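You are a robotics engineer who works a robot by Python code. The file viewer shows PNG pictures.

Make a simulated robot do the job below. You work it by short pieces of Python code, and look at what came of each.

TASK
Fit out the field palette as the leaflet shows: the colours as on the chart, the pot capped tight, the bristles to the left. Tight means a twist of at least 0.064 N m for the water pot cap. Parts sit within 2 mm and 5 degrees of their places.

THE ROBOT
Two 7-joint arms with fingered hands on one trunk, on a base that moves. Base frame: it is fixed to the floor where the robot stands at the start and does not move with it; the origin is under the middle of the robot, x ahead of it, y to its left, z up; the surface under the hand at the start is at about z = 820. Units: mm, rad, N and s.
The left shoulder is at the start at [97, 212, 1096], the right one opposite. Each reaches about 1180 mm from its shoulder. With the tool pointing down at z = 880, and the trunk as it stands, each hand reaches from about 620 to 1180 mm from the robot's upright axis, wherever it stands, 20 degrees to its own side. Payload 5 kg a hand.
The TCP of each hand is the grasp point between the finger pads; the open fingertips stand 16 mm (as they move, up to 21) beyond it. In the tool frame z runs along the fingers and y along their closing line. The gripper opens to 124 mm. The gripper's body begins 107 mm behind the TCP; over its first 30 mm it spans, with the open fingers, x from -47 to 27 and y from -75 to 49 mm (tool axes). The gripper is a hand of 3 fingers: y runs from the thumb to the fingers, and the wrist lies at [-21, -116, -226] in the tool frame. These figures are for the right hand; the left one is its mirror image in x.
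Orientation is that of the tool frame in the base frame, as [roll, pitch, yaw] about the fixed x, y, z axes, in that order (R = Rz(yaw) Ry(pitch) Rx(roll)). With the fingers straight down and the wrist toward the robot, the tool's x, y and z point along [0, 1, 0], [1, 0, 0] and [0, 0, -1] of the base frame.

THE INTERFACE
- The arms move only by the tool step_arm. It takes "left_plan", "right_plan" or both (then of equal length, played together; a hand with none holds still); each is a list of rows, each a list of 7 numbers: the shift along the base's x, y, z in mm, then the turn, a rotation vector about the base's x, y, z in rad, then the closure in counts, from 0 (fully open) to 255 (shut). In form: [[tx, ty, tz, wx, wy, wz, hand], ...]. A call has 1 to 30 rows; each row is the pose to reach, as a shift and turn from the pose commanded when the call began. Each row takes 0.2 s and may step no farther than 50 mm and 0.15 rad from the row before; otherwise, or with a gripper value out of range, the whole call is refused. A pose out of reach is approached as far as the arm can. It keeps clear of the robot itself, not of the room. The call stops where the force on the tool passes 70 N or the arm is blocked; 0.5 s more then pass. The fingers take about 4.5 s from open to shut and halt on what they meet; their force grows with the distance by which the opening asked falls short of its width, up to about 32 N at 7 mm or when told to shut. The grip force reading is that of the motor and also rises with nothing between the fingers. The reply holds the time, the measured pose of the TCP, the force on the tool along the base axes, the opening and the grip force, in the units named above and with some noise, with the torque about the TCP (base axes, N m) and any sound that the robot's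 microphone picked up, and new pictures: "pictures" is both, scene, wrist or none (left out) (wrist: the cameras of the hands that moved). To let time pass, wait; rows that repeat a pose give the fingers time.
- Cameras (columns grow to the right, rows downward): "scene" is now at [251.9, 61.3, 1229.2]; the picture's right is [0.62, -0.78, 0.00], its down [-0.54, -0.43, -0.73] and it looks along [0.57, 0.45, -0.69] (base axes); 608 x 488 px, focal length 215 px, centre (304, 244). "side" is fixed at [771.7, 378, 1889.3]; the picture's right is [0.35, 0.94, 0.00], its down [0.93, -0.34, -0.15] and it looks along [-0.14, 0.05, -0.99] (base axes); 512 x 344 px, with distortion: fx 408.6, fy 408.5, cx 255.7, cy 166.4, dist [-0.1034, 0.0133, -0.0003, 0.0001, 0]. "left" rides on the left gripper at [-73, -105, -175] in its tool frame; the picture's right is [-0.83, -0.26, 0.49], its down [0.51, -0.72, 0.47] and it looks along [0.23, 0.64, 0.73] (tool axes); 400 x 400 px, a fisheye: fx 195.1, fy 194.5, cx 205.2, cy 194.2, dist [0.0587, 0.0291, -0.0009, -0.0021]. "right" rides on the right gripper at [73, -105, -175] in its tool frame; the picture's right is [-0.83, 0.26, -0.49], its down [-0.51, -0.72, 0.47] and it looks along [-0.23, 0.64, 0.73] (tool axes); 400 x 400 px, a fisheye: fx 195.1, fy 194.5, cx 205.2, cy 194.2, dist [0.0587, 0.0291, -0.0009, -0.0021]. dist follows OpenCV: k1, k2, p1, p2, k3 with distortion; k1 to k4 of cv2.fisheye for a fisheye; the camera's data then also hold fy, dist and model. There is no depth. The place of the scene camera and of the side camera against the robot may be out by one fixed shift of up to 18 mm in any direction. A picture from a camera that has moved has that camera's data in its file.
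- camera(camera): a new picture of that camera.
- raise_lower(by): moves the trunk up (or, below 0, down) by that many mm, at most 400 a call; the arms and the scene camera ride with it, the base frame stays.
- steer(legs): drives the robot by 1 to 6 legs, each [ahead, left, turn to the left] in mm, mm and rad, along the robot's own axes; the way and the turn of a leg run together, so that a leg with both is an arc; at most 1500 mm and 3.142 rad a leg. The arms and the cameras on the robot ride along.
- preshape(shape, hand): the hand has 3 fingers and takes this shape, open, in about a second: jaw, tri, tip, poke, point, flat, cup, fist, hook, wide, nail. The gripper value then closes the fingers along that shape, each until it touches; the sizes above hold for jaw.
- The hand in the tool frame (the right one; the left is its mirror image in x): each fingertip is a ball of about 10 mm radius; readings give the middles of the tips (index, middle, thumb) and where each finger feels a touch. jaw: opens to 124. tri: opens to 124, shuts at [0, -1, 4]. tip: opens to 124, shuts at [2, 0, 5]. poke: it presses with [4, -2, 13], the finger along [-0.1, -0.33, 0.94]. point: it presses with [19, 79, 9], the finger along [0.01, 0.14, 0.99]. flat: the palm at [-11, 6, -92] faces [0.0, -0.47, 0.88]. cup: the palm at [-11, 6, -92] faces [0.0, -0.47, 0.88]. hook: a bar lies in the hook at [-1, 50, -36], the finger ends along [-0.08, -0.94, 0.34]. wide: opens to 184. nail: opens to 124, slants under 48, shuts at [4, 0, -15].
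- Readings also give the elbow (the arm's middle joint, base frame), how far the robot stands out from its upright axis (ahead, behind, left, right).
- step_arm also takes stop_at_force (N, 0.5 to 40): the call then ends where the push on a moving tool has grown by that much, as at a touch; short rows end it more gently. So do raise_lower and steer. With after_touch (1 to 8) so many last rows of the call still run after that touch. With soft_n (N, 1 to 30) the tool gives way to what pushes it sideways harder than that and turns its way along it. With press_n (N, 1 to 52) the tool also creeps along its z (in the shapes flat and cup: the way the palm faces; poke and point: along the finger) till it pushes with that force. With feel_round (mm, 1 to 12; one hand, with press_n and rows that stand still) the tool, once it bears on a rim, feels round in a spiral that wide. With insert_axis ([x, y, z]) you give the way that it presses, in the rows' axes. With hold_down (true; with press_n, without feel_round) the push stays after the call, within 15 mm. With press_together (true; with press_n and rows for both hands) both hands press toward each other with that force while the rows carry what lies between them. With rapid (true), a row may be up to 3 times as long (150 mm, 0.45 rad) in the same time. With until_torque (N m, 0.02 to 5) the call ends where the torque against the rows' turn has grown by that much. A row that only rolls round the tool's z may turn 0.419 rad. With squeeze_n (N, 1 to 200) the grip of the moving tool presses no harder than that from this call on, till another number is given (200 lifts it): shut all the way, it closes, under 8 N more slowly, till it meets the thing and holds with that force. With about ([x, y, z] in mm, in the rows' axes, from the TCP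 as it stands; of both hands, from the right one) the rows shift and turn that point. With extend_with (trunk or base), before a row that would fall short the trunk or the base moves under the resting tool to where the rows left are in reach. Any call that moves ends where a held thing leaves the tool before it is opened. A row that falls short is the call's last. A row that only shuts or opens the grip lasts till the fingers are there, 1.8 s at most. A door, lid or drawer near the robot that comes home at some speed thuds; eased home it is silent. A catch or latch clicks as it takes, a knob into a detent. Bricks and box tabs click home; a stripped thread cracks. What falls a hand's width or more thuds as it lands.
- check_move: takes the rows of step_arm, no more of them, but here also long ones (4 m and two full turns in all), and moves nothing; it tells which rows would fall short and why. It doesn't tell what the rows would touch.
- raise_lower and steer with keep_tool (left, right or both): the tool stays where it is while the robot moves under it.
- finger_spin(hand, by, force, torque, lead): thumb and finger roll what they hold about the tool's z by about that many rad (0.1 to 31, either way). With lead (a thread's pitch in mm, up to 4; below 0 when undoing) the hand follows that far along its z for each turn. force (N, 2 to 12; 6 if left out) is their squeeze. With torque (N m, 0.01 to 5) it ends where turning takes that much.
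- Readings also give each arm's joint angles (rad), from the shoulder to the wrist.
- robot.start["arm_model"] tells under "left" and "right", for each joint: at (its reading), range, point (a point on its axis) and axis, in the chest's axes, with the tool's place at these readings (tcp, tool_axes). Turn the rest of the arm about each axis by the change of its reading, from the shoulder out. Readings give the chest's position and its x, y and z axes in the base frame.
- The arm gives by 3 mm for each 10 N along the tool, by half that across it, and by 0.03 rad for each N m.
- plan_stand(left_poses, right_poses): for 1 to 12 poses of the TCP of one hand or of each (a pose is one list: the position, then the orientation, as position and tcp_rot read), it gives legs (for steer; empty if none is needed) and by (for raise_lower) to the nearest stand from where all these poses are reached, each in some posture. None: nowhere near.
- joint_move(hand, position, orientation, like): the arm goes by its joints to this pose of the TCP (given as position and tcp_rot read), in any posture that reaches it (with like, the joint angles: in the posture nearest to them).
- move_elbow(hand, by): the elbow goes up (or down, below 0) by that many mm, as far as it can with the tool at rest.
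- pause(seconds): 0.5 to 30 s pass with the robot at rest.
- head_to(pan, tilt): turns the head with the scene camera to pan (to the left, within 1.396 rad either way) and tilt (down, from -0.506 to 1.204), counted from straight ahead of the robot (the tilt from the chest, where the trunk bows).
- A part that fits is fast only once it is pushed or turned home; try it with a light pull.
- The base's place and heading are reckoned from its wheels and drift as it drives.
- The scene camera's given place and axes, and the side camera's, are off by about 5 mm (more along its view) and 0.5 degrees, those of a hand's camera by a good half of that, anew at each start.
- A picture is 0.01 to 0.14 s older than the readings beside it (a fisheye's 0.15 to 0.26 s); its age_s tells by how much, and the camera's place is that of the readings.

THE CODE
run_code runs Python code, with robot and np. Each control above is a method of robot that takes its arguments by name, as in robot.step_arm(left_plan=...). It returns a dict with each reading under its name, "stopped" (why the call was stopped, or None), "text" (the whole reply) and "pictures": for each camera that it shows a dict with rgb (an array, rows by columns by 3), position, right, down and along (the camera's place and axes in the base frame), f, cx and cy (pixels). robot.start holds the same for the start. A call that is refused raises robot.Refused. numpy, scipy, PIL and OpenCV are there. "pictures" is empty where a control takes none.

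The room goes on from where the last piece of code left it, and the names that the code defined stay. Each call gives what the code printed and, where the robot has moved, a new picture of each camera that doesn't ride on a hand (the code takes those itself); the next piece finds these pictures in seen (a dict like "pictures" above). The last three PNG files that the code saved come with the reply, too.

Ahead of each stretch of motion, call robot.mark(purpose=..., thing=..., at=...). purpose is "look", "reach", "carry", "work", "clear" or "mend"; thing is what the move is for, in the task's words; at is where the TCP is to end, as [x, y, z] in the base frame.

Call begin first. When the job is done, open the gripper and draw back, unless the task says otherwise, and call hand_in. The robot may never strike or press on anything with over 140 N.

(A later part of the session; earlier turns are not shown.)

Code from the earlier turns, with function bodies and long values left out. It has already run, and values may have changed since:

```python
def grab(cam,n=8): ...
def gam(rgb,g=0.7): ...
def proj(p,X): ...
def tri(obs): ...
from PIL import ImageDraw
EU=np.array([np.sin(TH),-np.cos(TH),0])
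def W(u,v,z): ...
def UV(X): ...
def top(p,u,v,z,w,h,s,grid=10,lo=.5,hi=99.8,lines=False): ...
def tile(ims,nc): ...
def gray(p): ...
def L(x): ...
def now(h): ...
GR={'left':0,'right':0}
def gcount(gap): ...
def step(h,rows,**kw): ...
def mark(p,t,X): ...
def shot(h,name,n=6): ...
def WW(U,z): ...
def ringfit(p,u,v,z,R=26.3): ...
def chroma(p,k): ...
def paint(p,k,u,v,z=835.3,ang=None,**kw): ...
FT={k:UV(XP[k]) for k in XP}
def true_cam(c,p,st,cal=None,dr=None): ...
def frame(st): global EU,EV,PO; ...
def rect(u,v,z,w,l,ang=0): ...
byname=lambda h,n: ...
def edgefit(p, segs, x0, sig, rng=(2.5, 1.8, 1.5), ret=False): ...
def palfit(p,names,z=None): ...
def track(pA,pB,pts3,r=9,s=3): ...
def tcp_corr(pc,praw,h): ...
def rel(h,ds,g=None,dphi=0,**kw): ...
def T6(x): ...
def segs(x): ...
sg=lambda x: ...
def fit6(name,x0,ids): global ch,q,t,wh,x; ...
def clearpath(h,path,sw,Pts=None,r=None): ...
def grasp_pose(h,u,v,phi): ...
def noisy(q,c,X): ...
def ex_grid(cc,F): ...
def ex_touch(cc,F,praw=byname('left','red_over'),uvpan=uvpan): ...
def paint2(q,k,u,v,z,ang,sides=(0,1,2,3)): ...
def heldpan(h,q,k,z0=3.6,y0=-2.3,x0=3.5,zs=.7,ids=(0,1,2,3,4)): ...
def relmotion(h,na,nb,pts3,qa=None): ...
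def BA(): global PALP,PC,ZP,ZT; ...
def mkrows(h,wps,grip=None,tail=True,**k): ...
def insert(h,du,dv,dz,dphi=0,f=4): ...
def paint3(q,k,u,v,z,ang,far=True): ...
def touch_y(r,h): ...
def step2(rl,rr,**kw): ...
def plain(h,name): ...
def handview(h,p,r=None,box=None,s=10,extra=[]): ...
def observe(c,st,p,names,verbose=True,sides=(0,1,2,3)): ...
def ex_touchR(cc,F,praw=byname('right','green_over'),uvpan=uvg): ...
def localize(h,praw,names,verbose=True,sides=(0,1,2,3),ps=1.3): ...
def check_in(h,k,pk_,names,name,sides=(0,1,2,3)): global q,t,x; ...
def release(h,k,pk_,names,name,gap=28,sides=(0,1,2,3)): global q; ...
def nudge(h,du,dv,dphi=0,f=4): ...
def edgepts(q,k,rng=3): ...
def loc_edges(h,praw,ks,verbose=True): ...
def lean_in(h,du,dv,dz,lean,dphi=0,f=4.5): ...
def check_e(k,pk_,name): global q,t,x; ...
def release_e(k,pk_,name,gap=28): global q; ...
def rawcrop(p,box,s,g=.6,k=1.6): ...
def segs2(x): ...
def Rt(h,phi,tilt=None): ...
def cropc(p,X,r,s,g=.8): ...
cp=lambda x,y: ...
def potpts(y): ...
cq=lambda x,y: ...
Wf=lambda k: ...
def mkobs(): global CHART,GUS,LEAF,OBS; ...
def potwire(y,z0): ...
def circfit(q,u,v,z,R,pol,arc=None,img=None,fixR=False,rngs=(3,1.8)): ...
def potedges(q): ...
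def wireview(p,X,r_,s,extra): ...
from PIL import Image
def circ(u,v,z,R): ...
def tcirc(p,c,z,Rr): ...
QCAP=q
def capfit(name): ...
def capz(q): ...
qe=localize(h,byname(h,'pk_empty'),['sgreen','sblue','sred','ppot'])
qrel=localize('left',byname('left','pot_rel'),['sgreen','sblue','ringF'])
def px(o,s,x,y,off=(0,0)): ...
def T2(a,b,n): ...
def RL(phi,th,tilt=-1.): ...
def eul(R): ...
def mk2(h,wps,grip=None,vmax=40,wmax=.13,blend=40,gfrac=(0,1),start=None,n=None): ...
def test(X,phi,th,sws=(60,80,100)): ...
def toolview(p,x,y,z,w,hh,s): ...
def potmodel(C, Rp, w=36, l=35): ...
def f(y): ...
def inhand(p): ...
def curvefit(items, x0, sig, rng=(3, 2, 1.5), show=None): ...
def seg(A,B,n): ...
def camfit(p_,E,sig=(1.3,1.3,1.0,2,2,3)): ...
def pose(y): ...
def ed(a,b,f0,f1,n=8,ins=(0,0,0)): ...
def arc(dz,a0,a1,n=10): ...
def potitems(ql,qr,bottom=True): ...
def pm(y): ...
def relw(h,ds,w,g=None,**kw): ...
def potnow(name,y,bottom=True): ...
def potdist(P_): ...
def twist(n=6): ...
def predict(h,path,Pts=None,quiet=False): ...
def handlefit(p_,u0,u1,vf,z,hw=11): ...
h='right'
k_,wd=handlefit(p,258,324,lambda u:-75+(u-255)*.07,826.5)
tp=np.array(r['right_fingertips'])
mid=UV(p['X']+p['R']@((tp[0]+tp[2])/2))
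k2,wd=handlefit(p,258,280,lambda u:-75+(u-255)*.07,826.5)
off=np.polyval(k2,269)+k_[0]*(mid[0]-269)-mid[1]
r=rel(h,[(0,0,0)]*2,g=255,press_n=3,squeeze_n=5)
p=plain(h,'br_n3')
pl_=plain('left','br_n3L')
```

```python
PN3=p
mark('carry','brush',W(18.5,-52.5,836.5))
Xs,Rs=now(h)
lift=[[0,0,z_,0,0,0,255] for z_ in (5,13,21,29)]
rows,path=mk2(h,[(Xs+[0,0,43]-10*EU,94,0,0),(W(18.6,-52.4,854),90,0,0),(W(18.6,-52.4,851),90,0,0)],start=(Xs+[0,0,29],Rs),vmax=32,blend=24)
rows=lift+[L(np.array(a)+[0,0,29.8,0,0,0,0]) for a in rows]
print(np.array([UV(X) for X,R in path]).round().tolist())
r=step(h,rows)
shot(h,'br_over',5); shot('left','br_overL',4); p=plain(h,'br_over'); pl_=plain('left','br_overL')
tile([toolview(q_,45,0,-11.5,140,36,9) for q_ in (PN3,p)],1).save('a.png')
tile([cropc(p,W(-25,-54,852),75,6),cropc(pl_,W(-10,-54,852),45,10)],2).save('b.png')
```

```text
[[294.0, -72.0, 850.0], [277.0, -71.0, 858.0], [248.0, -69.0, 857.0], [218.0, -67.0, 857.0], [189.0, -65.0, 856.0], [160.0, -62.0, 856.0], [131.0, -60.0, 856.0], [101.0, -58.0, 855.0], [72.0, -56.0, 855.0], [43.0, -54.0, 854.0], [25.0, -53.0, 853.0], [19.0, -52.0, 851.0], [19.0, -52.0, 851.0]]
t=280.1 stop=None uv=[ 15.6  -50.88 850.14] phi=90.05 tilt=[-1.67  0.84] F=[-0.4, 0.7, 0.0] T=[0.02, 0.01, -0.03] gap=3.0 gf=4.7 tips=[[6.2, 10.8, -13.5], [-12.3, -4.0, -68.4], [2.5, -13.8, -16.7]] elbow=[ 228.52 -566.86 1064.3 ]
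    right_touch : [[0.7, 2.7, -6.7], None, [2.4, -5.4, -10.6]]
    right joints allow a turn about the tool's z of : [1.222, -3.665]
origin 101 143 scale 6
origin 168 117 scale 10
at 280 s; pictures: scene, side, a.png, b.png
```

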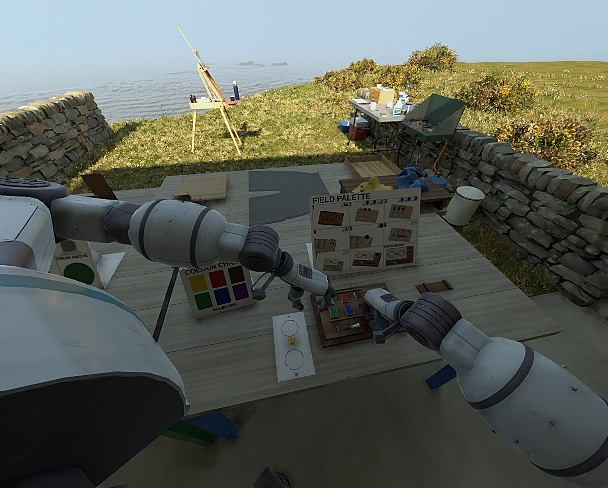

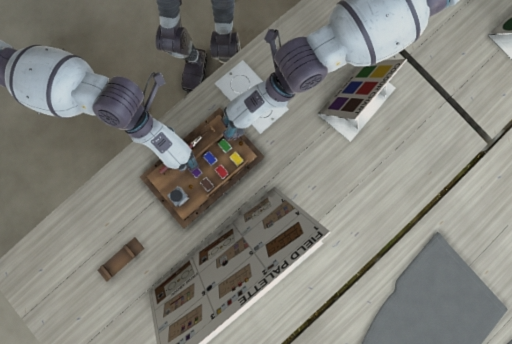

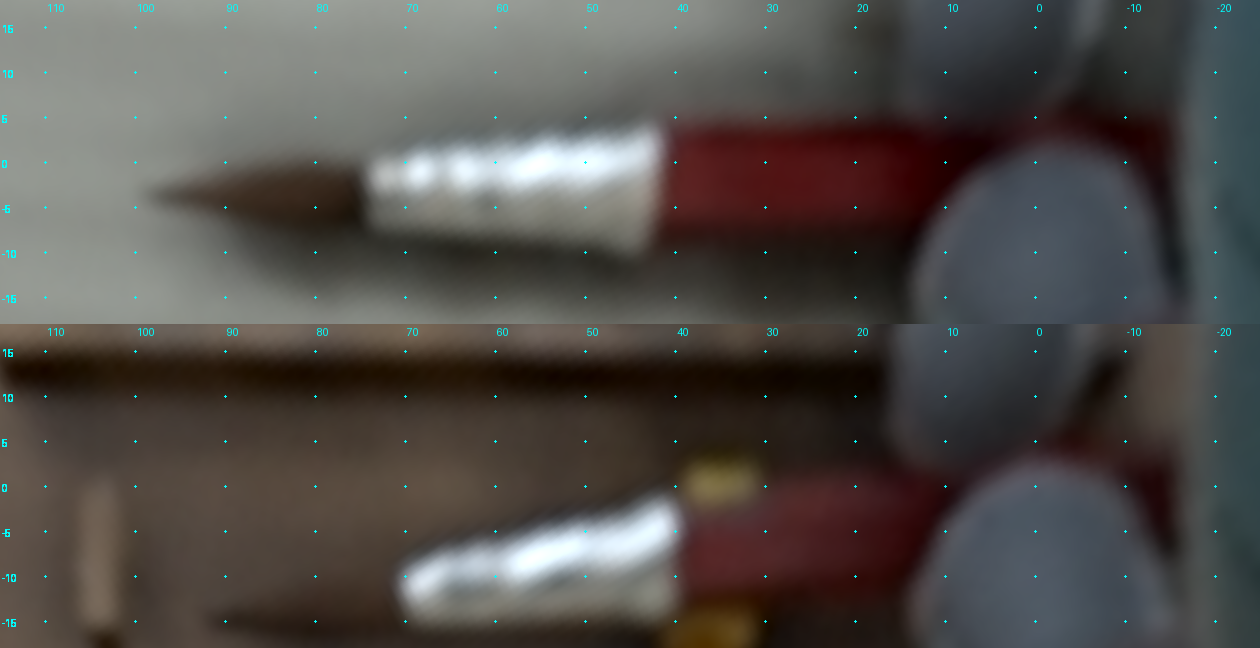

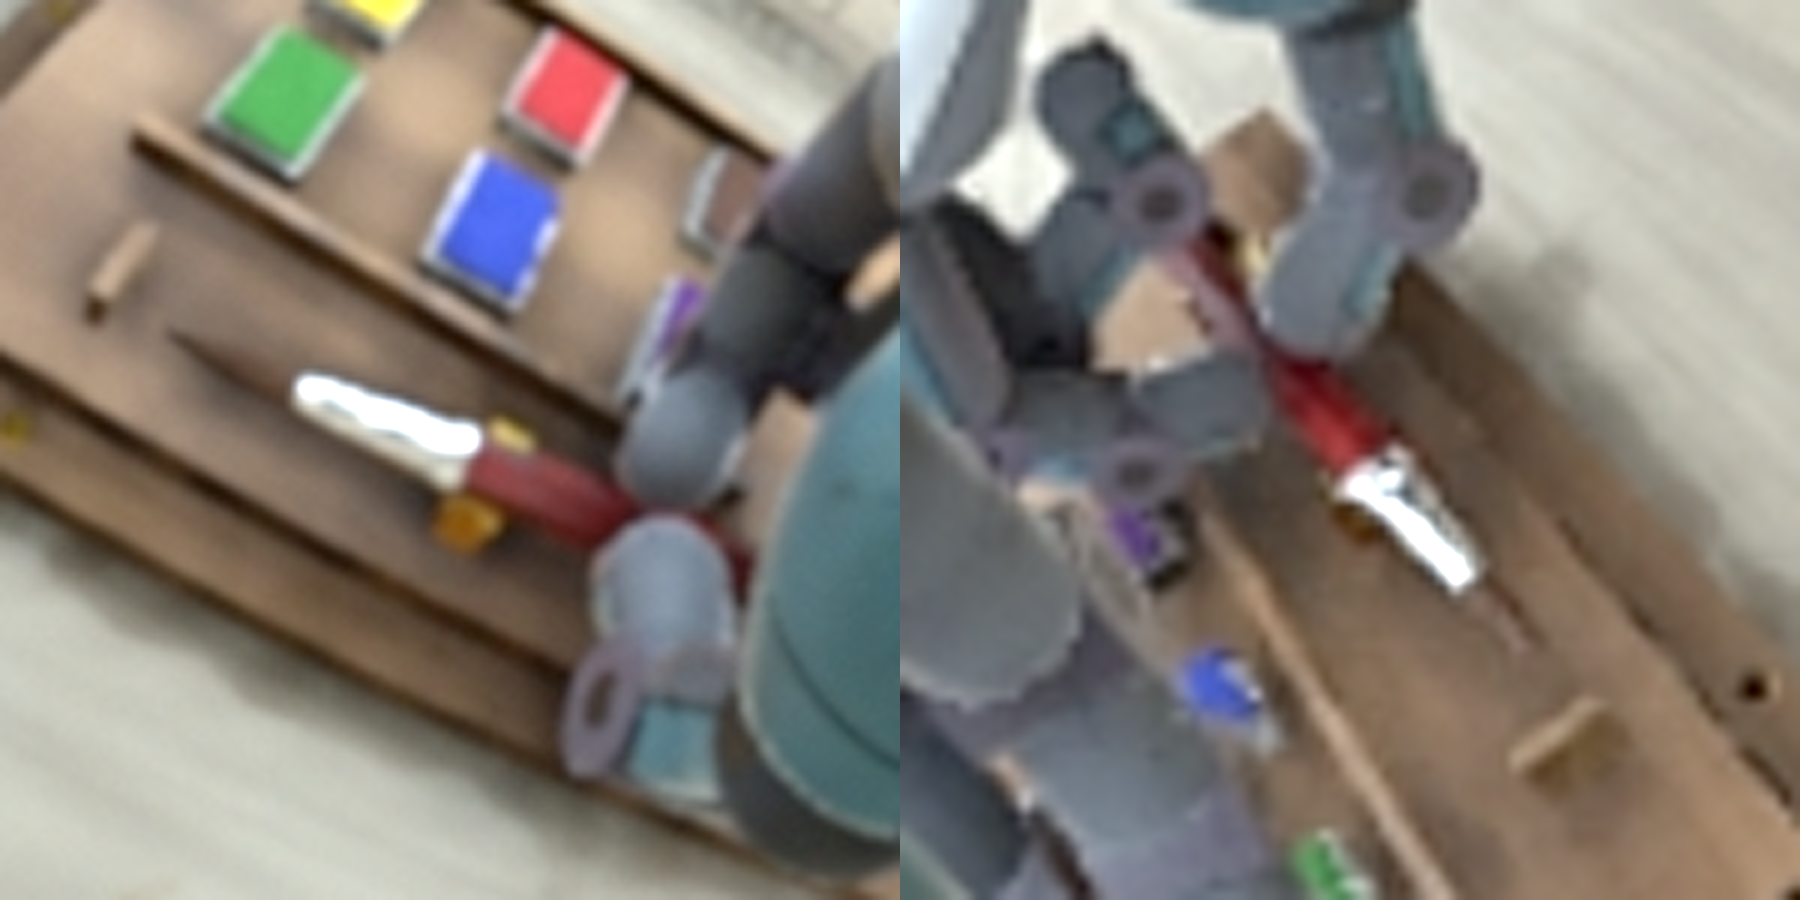

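```python
shot(h,'br_o2',3); shot('left','br_o2L',3)
qr=localize(h,byname(h,'br_over'),['sgreen','sblue','sred']); 
ql=localize('left',byname('left','br_overL'),['ringN','ringF'])
for n,a,b in [('tip',(168,333),(1537,660)),('ffront',(298,396),(1468,582)),('joint',(474,460),(1370,474)),('stopL',(122,262),(1556,733))]:
    X,e=tri([(qr,px((101,143),6,*a)),(ql,px((168,117),10,*b,(900,0)))]); print(n,UV(X),e)
p2=plain(h,'br_o2'); l2=plain('left','br_o2L')
tile([rawcrop(p2,(101,143,251,293),6,.8),rawcrop(l2,(168,117,258,207),10,.8)],2).save('a.png')
sd_=dict(seen['side']); sd_['rgbf']=sd_['rgb'].astype(float); frame(None); ps=true_cam('side',sd_,2); gray(ps); top(ps,10,-54,853,220,60,6).save('b.png'); frame(2)
```

```text
loc shift [ 3.42 -1.79  0.19] [-0.32 -0.35  1.17] res [-0.5  0.9  1.9  0.1 -0.5 -1.4] sd [0.59 0.29 0.71] TCP [ 19.02 -52.67 850.32] 90.11
loc shift [ 0.89 -1.26  0.3 ] [-0.15  0.24  0.67] res [-0.2 -0.7  0.3  0.5] sd [0.29 0.37 0.96] TCP [-159.75    1.17  908.15] -8.06
tip [-73.43 -59.4  849.09] [array([ 1.2, -0.8]), array([ 0.9, -0. ])]
ffront [-49.51 -57.63 848.48] [array([ 0.6, -0.4]), array([0.5, 0. ])]
joint [-18.41 -55.09 853.59] [array([ 0.1, -0. ]), array([0., 0.])]
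stopL [-87.13 -53.94 849.82] [array([ 0.1, -0.1]), array([0.1, 0. ])]
at 280 s; pictures: a.png, b.png
```

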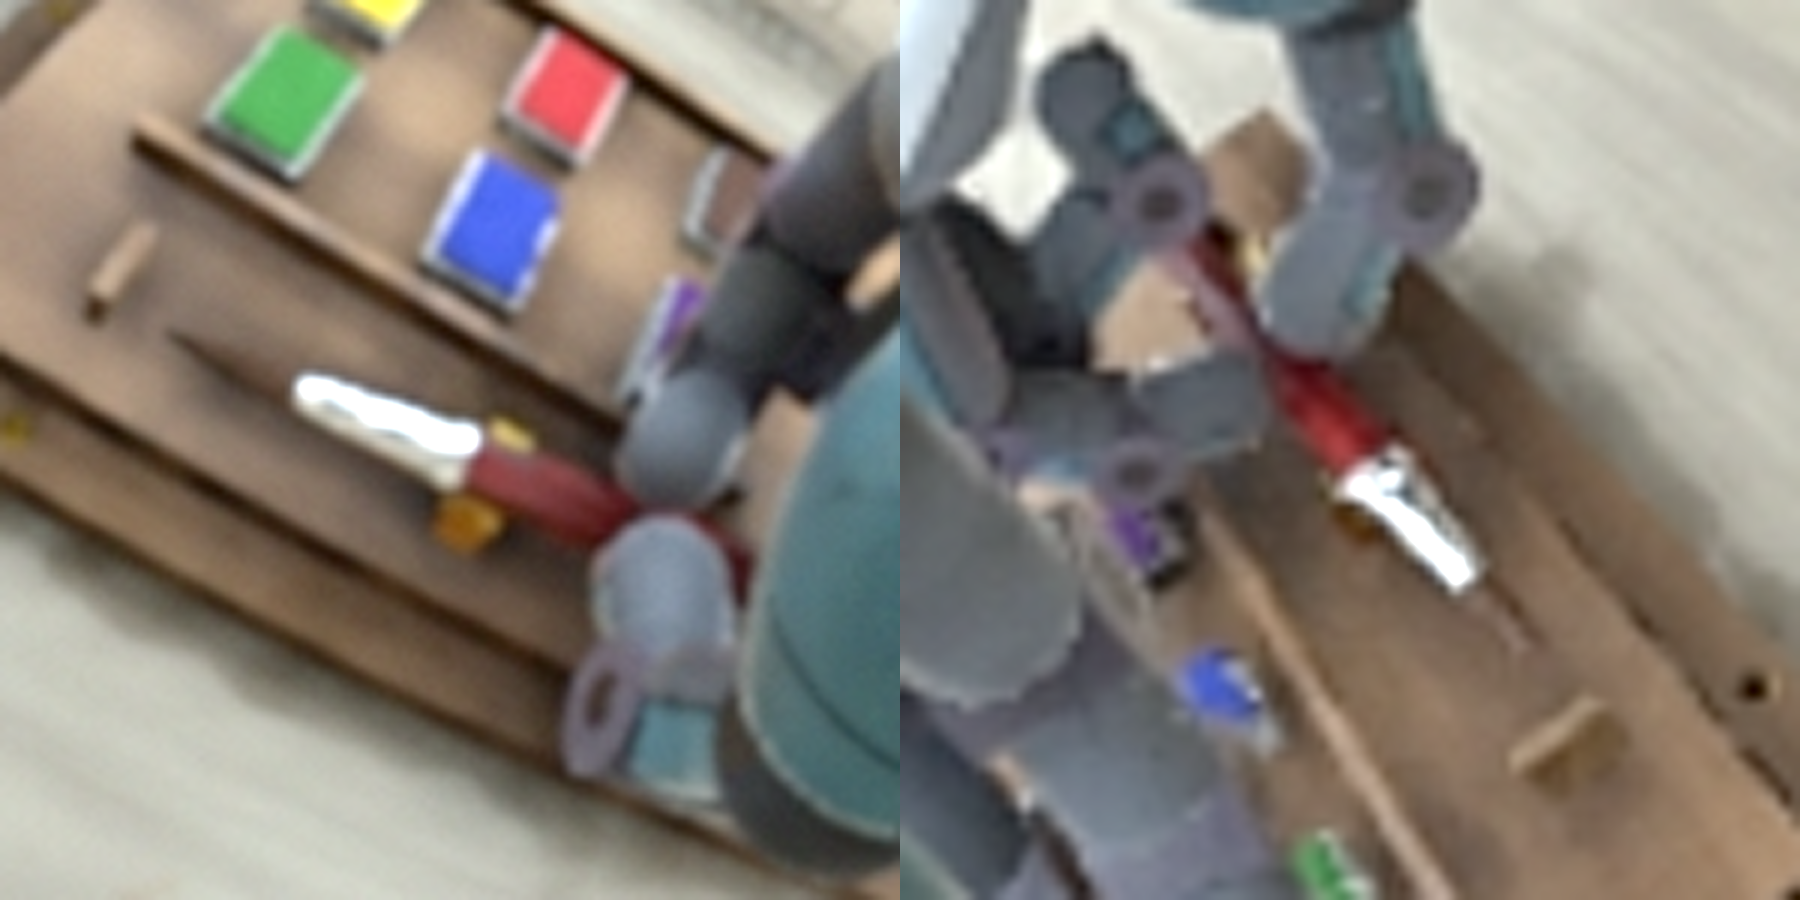

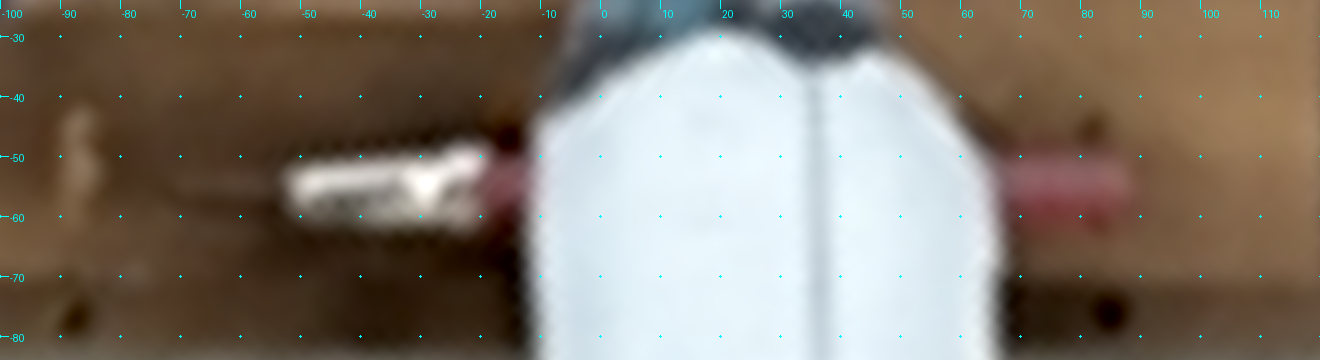

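```python
r=rel(h,[(-2.5,0,-.3),(-5.5,0,-.8),(-7.1,0,-1.3),(-7.3,0,-1.5)],stop_at_force=3)
shot(h,'br_s1',5); shot('left','br_s1L',4)
def brlook(name,z=853):
    global qr,ql
    qr=localize(h,byname(h,name),['sgreen','sblue','sred']); ql=localize('left',byname('left',name+'L'),['ringN','ringF'],verbose=False)
    tile([rawcrop(qr,(101,143,251,293),6,.8),rawcrop(ql,(168,117,258,207),10,.8)],2).save('a.png')
    sd_=grab('side',4); frame(None); ps=true_cam('side',sd_,2); gray(ps); A=top(ps,0,-54,z,200,40,7,grid=5); frame(2)
    tile([A,top(qr,0,-54,z,200,40,7,grid=5,hi=97),top(ql,0,-54,z,200,40,7,grid=5,hi=97)],1).save('b.png')
brlook('br_s1')
```

```text
t=281.6 stop=None uv=[  8.94 -52.51 848.34] phi=90.09 tilt=[-2.14  0.55] F=[0.5, 0.2, -0.6] T=[-0.01, -0.02, 0.02] gap=3.0 gf=4.8 tips=[[6.2, 10.8, -13.5], [-12.3, -4.0, -68.4], [2.5, -13.8, -16.7]] elbow=[ 225.18 -566.07 1060.8 ]
    right_touch : [[1.4, 3.2, -7.2], None, [2.6, -6.3, -11.7]]
    right joints allow a turn about the tool's z of : [1.222, -3.665]
loc shift [2.2  1.1  0.83] [-0.28 -0.28  0.99] res [-0.2  1.1  2.1 -0.1 -0.8 -1.1] sd [0.68 0.3  0.84] TCP [ 11.13 -51.41 849.17] 90.15
at 282 s; pictures: scene, side, a.png, b.png
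```

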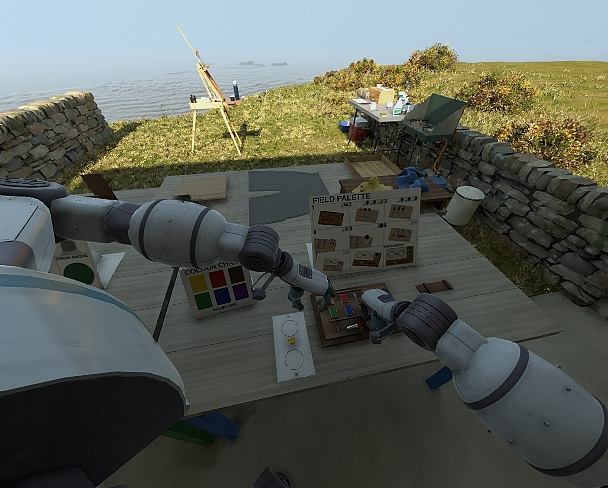

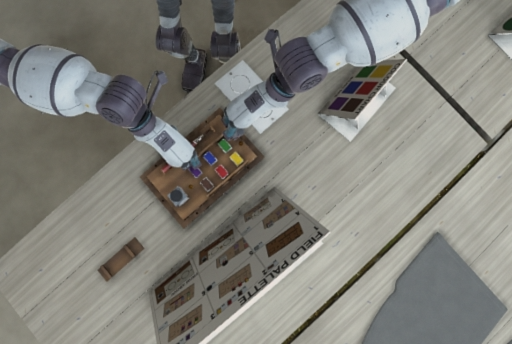

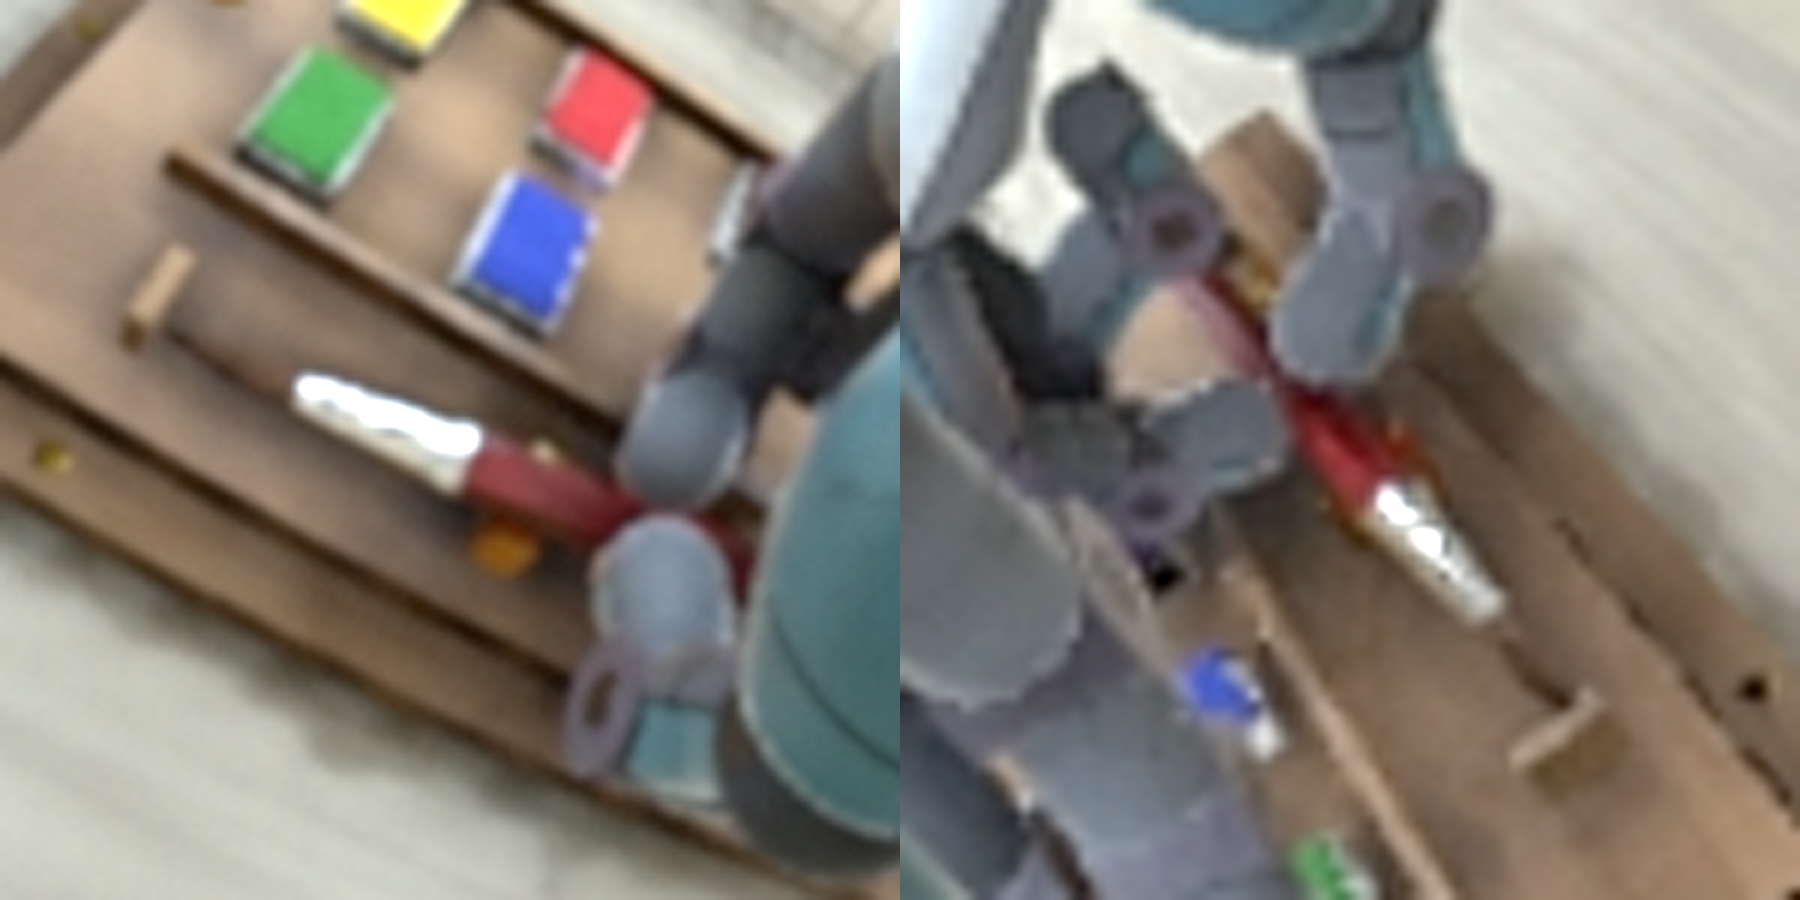

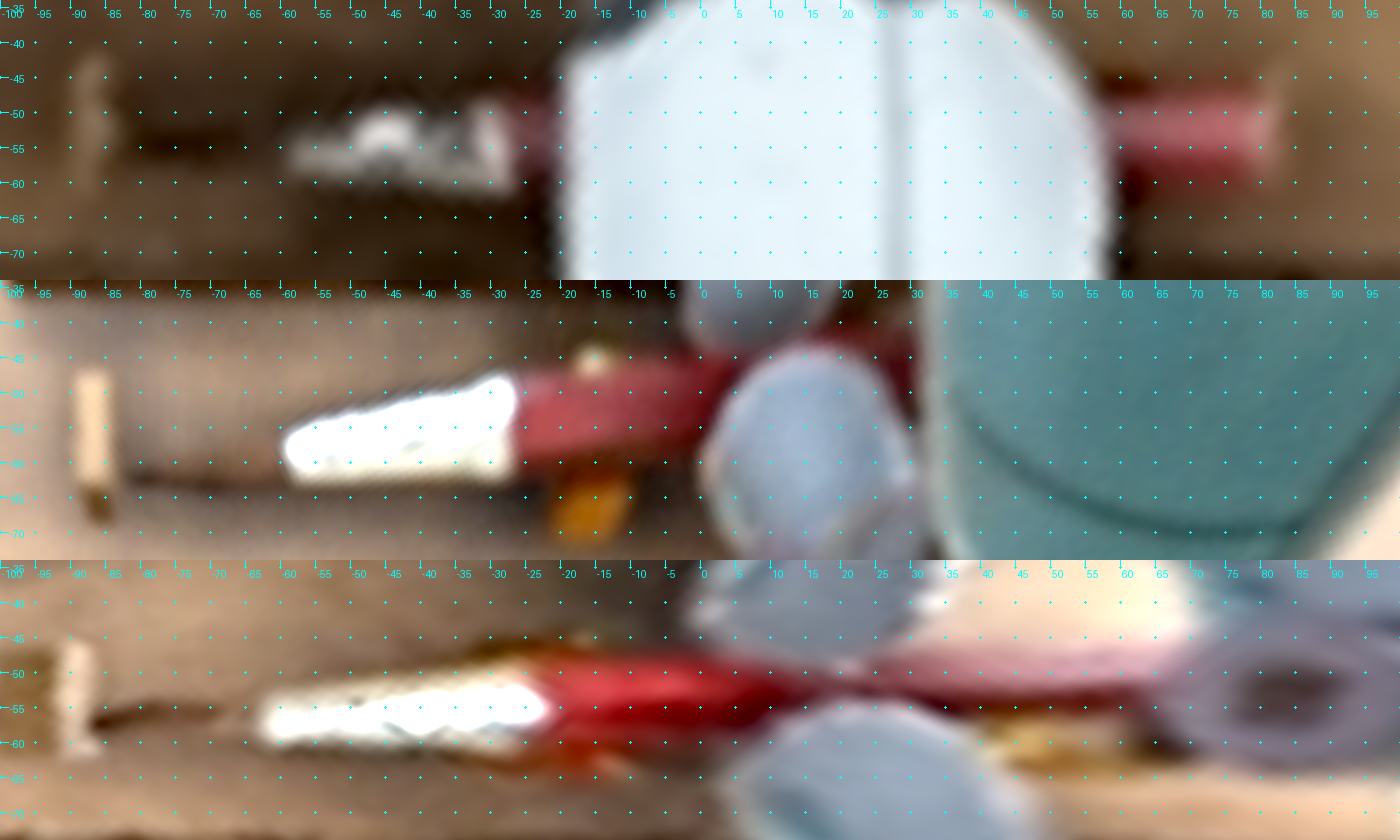

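```python
r=rel(h,[(0.1,-.7,-1.3*i) for i in range(1,10)],stop_at_force=4)
shot(h,'br_s2',5); shot('left','br_s2L',4)
brlook('br_s2',849)
```

```text
t=283.6 stop=None uv=[  9.88 -52.14 839.9 ] phi=90.06 tilt=[-3.    2.82] F=[0.6, 0.3, 4.3] T=[0.05, -0.04, -0.03] gap=3.1 gf=4.8 tips=[[6.3, 9.4, -14.3], [-12.3, -4.0, -68.4], [2.5, -13.8, -16.7]] elbow=[ 220.74 -568.82 1056.2 ]
    right_touch : [[2.7, 5.6, -8.6], None, [0.9, -7.8, -9.8]]
    right joints allow a turn about the tool's z of : [2.094, -3.665]
loc shift [ 2.05 -0.66  0.13] [-0.27 -0.24  1.24] res [-0.2  0.8  2.6  0.2 -1.1 -1.8] sd [0.62 0.32 0.76] TCP [ 11.93 -52.79 840.03] 90.14
at 284 s; pictures: scene, side, a.png, b.png
```

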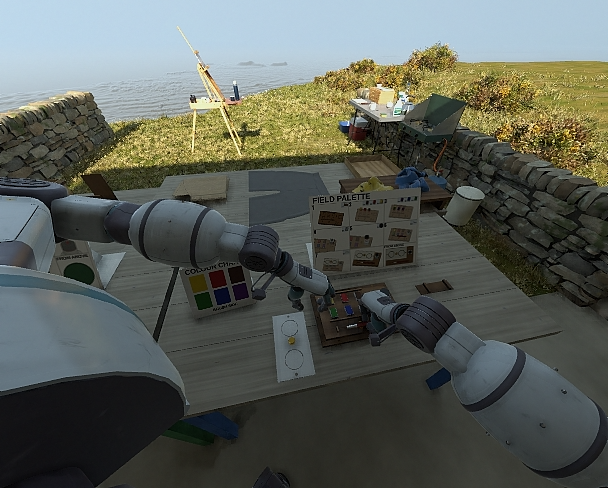

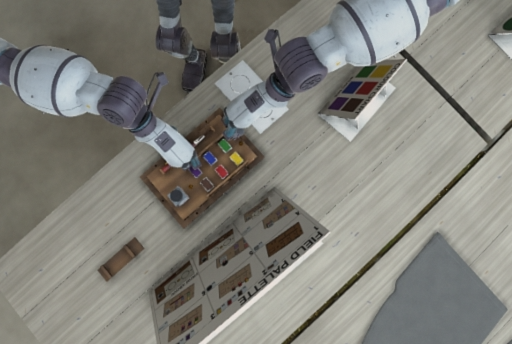

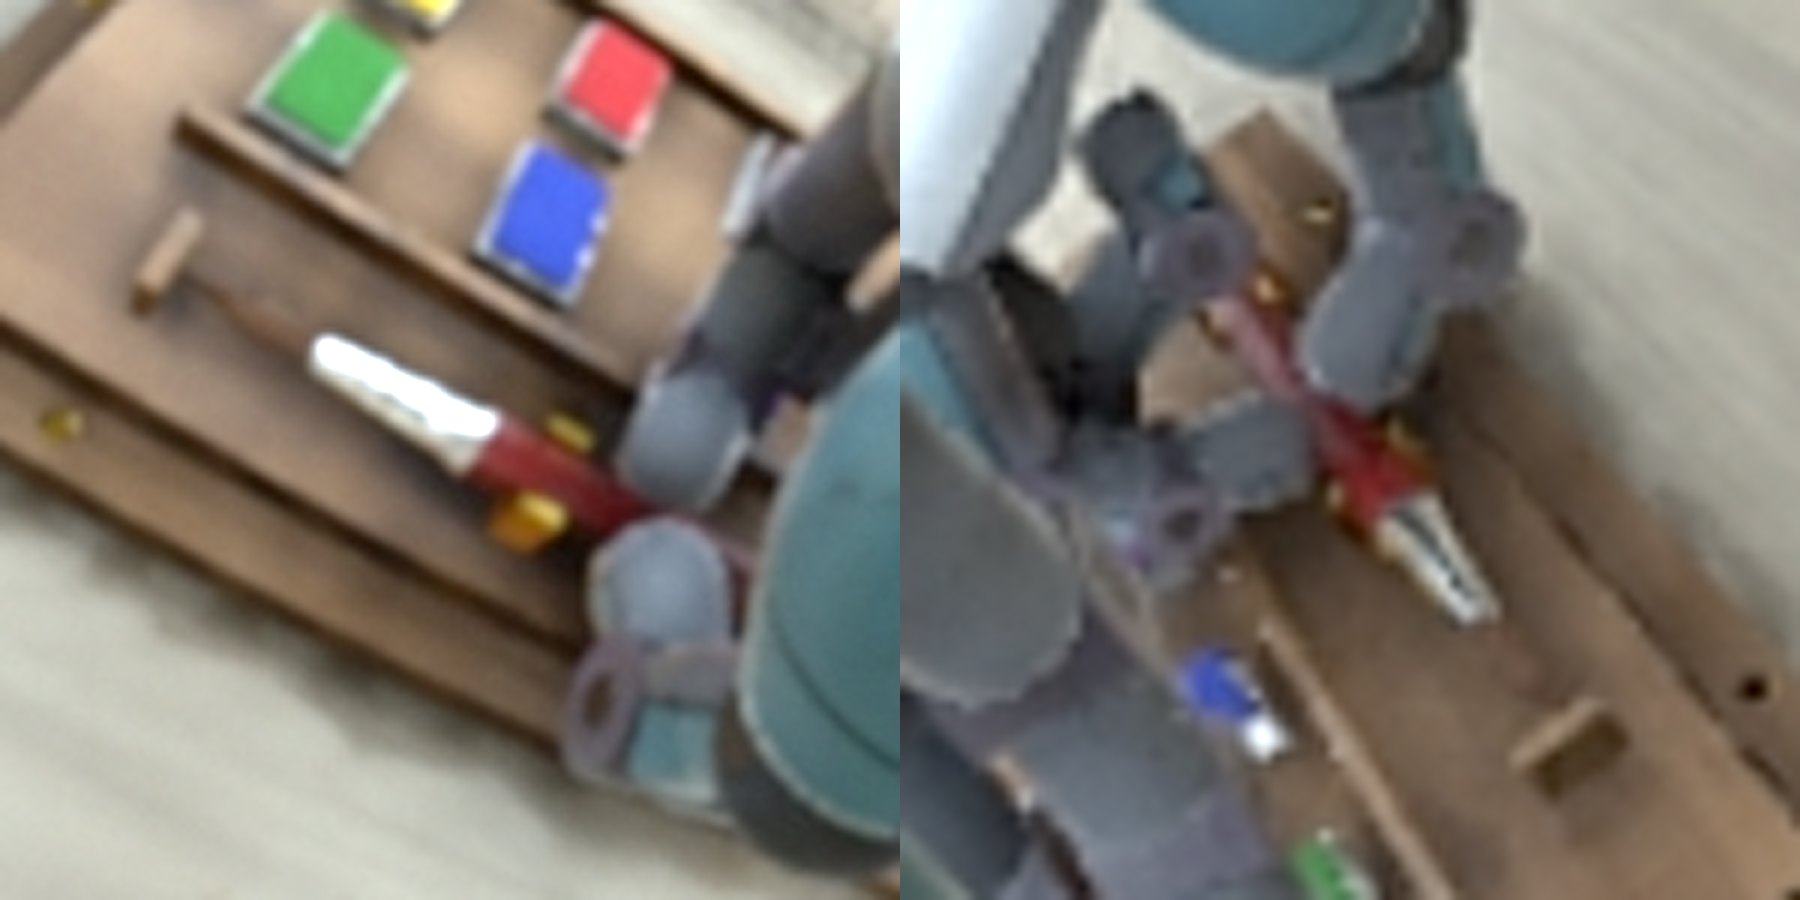

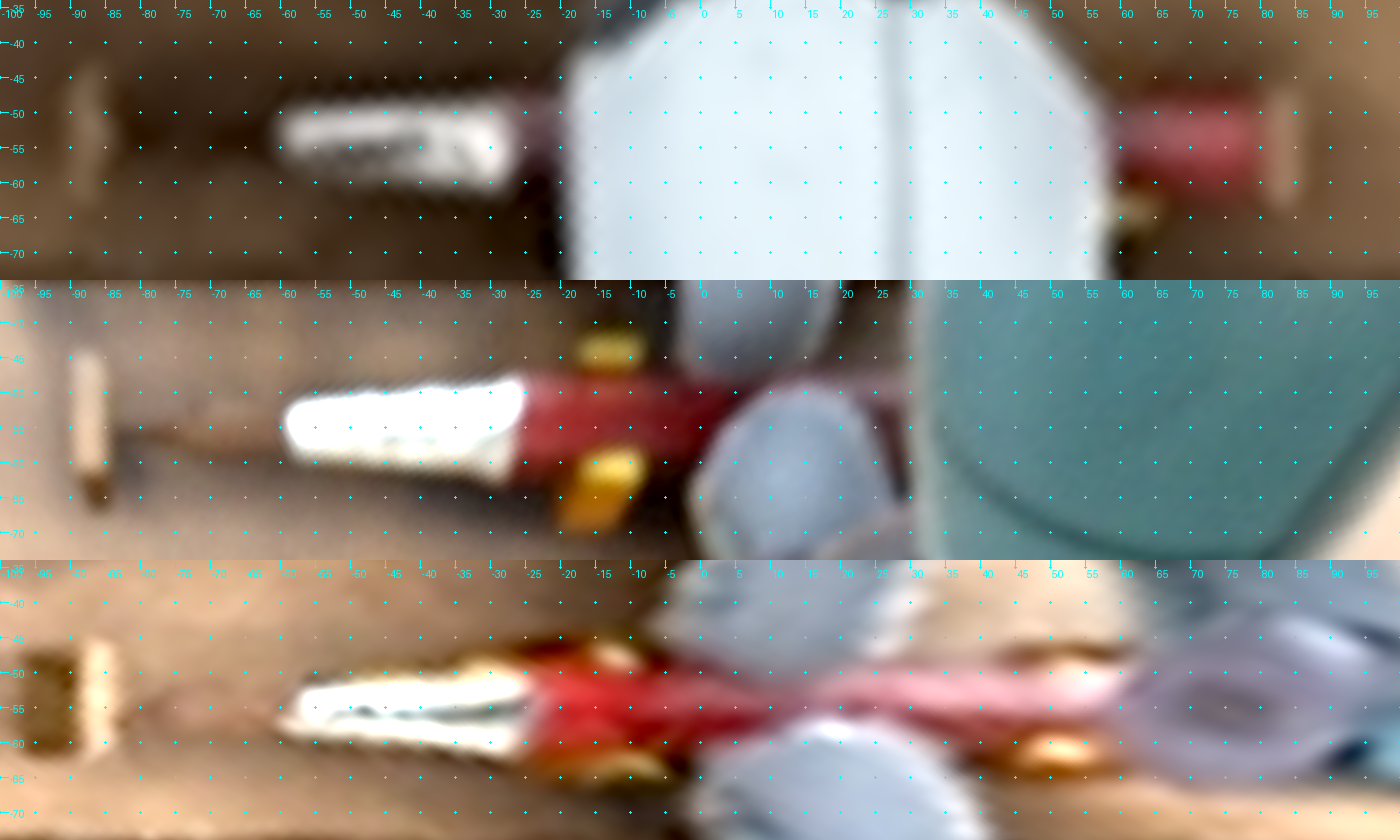

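```python
PARK=W(225,-95,915)
mark('clear','brush',PARK)
Xs,Rs=now(h); g=gcount(15); GR[h]=g
rows,path=mk2(h,[(Xs+[0,0,48],90,0,0),(PARK,90,0,0)],gcount(40),gfrac=(.35,1),blend=40,vmax=36)
rows=[[0,0,1.5,0,0,0,g],[0,0,1.5,0,0,0,g],[0,0,1.5,0,0,0,g],[0,0,4,0,0,0,g]][1:]+rows
rows[0]=[0,0,0,0,0,0,g]; rows[1][2]=3; rows[2][2]=6; rows[3][2]=max(rows[3][2],13)
t=robot.check_move(right_plan=rows)['text']; assert 'every row' in t
r=step(h,rows)
shot(h,'br_done',10); shot('left','br_doneL',10)
qr=localize(h,byname(h,'br_done'),['sgreen','sblue','sred','spurple']); ql=localize('left',byname('left','br_doneL'),['ringN','ringF'])
sd_=grab('side',6); frame(None); ps=true_cam('side',sd_,2); gray(ps); A=top(ps,0,-54,848,200,40,7,grid=5); frame(2)
tile([A,top(qr,0,-54,848,200,40,7,grid=5,hi=99),top(ql,0,-54,848,200,40,7,grid=5,hi=99)],1).save('b.png')
tile([top(ql,*FT['holeF'],30,30,14,grid=5),top(ql,*FT['holeN'],30,30,14,grid=5),top(ql,*FT['knob'],30,30,14,grid=5),cropc(ql,W(-116.5,24,850),12,17.5),cropc(qr,W(54.5,24,850),12,17.5),cropc(qrel,W(-116.5,24,850),12,17.5),cropc(qrel,W(54.5,24,850),12,17.5),cropc(qe,W(54.5,24,850),12,17.5),cropc(QCAP,W(54.5,24,850),12,17.5)],3).save('c.png')
I=Image.fromarray(gam(ql['rgb'])).resize((800,800),Image.LANCZOS); d=ImageDraw.Draw(I)
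for ph in (15,25,35,45):
    for sg in (1,-1):
        a=(proj(ql,ql['X']+ql['R']@np.array([3-sg*85.3*np.sin(np.radians(ph)),sg*85.3*np.cos(np.radians(ph)),18]))+.5)*2; d.ellipse([a[0]-7,a[1]-7,a[0]+7,a[1]+7],outline='red'); d.text((a[0]+8,a[1]),str(ph),fill='red')
tile([I,Image.fromarray(gam(qr['rgb'])).resize((800,800),Image.LANCZOS)],2).save('a.png'); QRP=qr; QLW=ql
```

```text
t=287.9 stop=None uv=[224.45 -95.91 913.45] phi=89.59 tilt=[-0.3  2.6] F=[0.5, 0.5, -1.2] T=[0.01, -0.04, 0.01] gap=39.8 gf=0.0 tips=[[4.4, 30.1, -13.5], [-13.1, -4.7, -56.6], [2.7, -30.5, -17.1]] elbow=[ 269.55 -651.51 1145.2 ]
    right joints allow a turn about the tool's z of : [2.618, -3.142]
loc shift [1.98 1.97 0.23] [-0.57 -0.28  0.89] res [-1.5  0.7  0.9  0.  -0.9  0.1  3.3 -0.9] sd [0.77 0.98 0.98] TCP [226.43 -93.94 913.68] 89.64
loc shift [ 1.49 -0.97  0.85] [-0.13  0.23  0.6 ] res [-0.1 -0.9  0.   0.5] sd [0.28 0.38 1.06] TCP [-159.19    1.37  908.24] -8.07
origin 188 222 scale 17.5
origin 107 123 scale 17.5
origin 138 302 scale 17.5
origin 219 247 scale 17.5
origin 214 260 scale 17.5
origin 235 253 scale 17.5
at 288 s; pictures: scene, side, b.png, c.png, a.png
```

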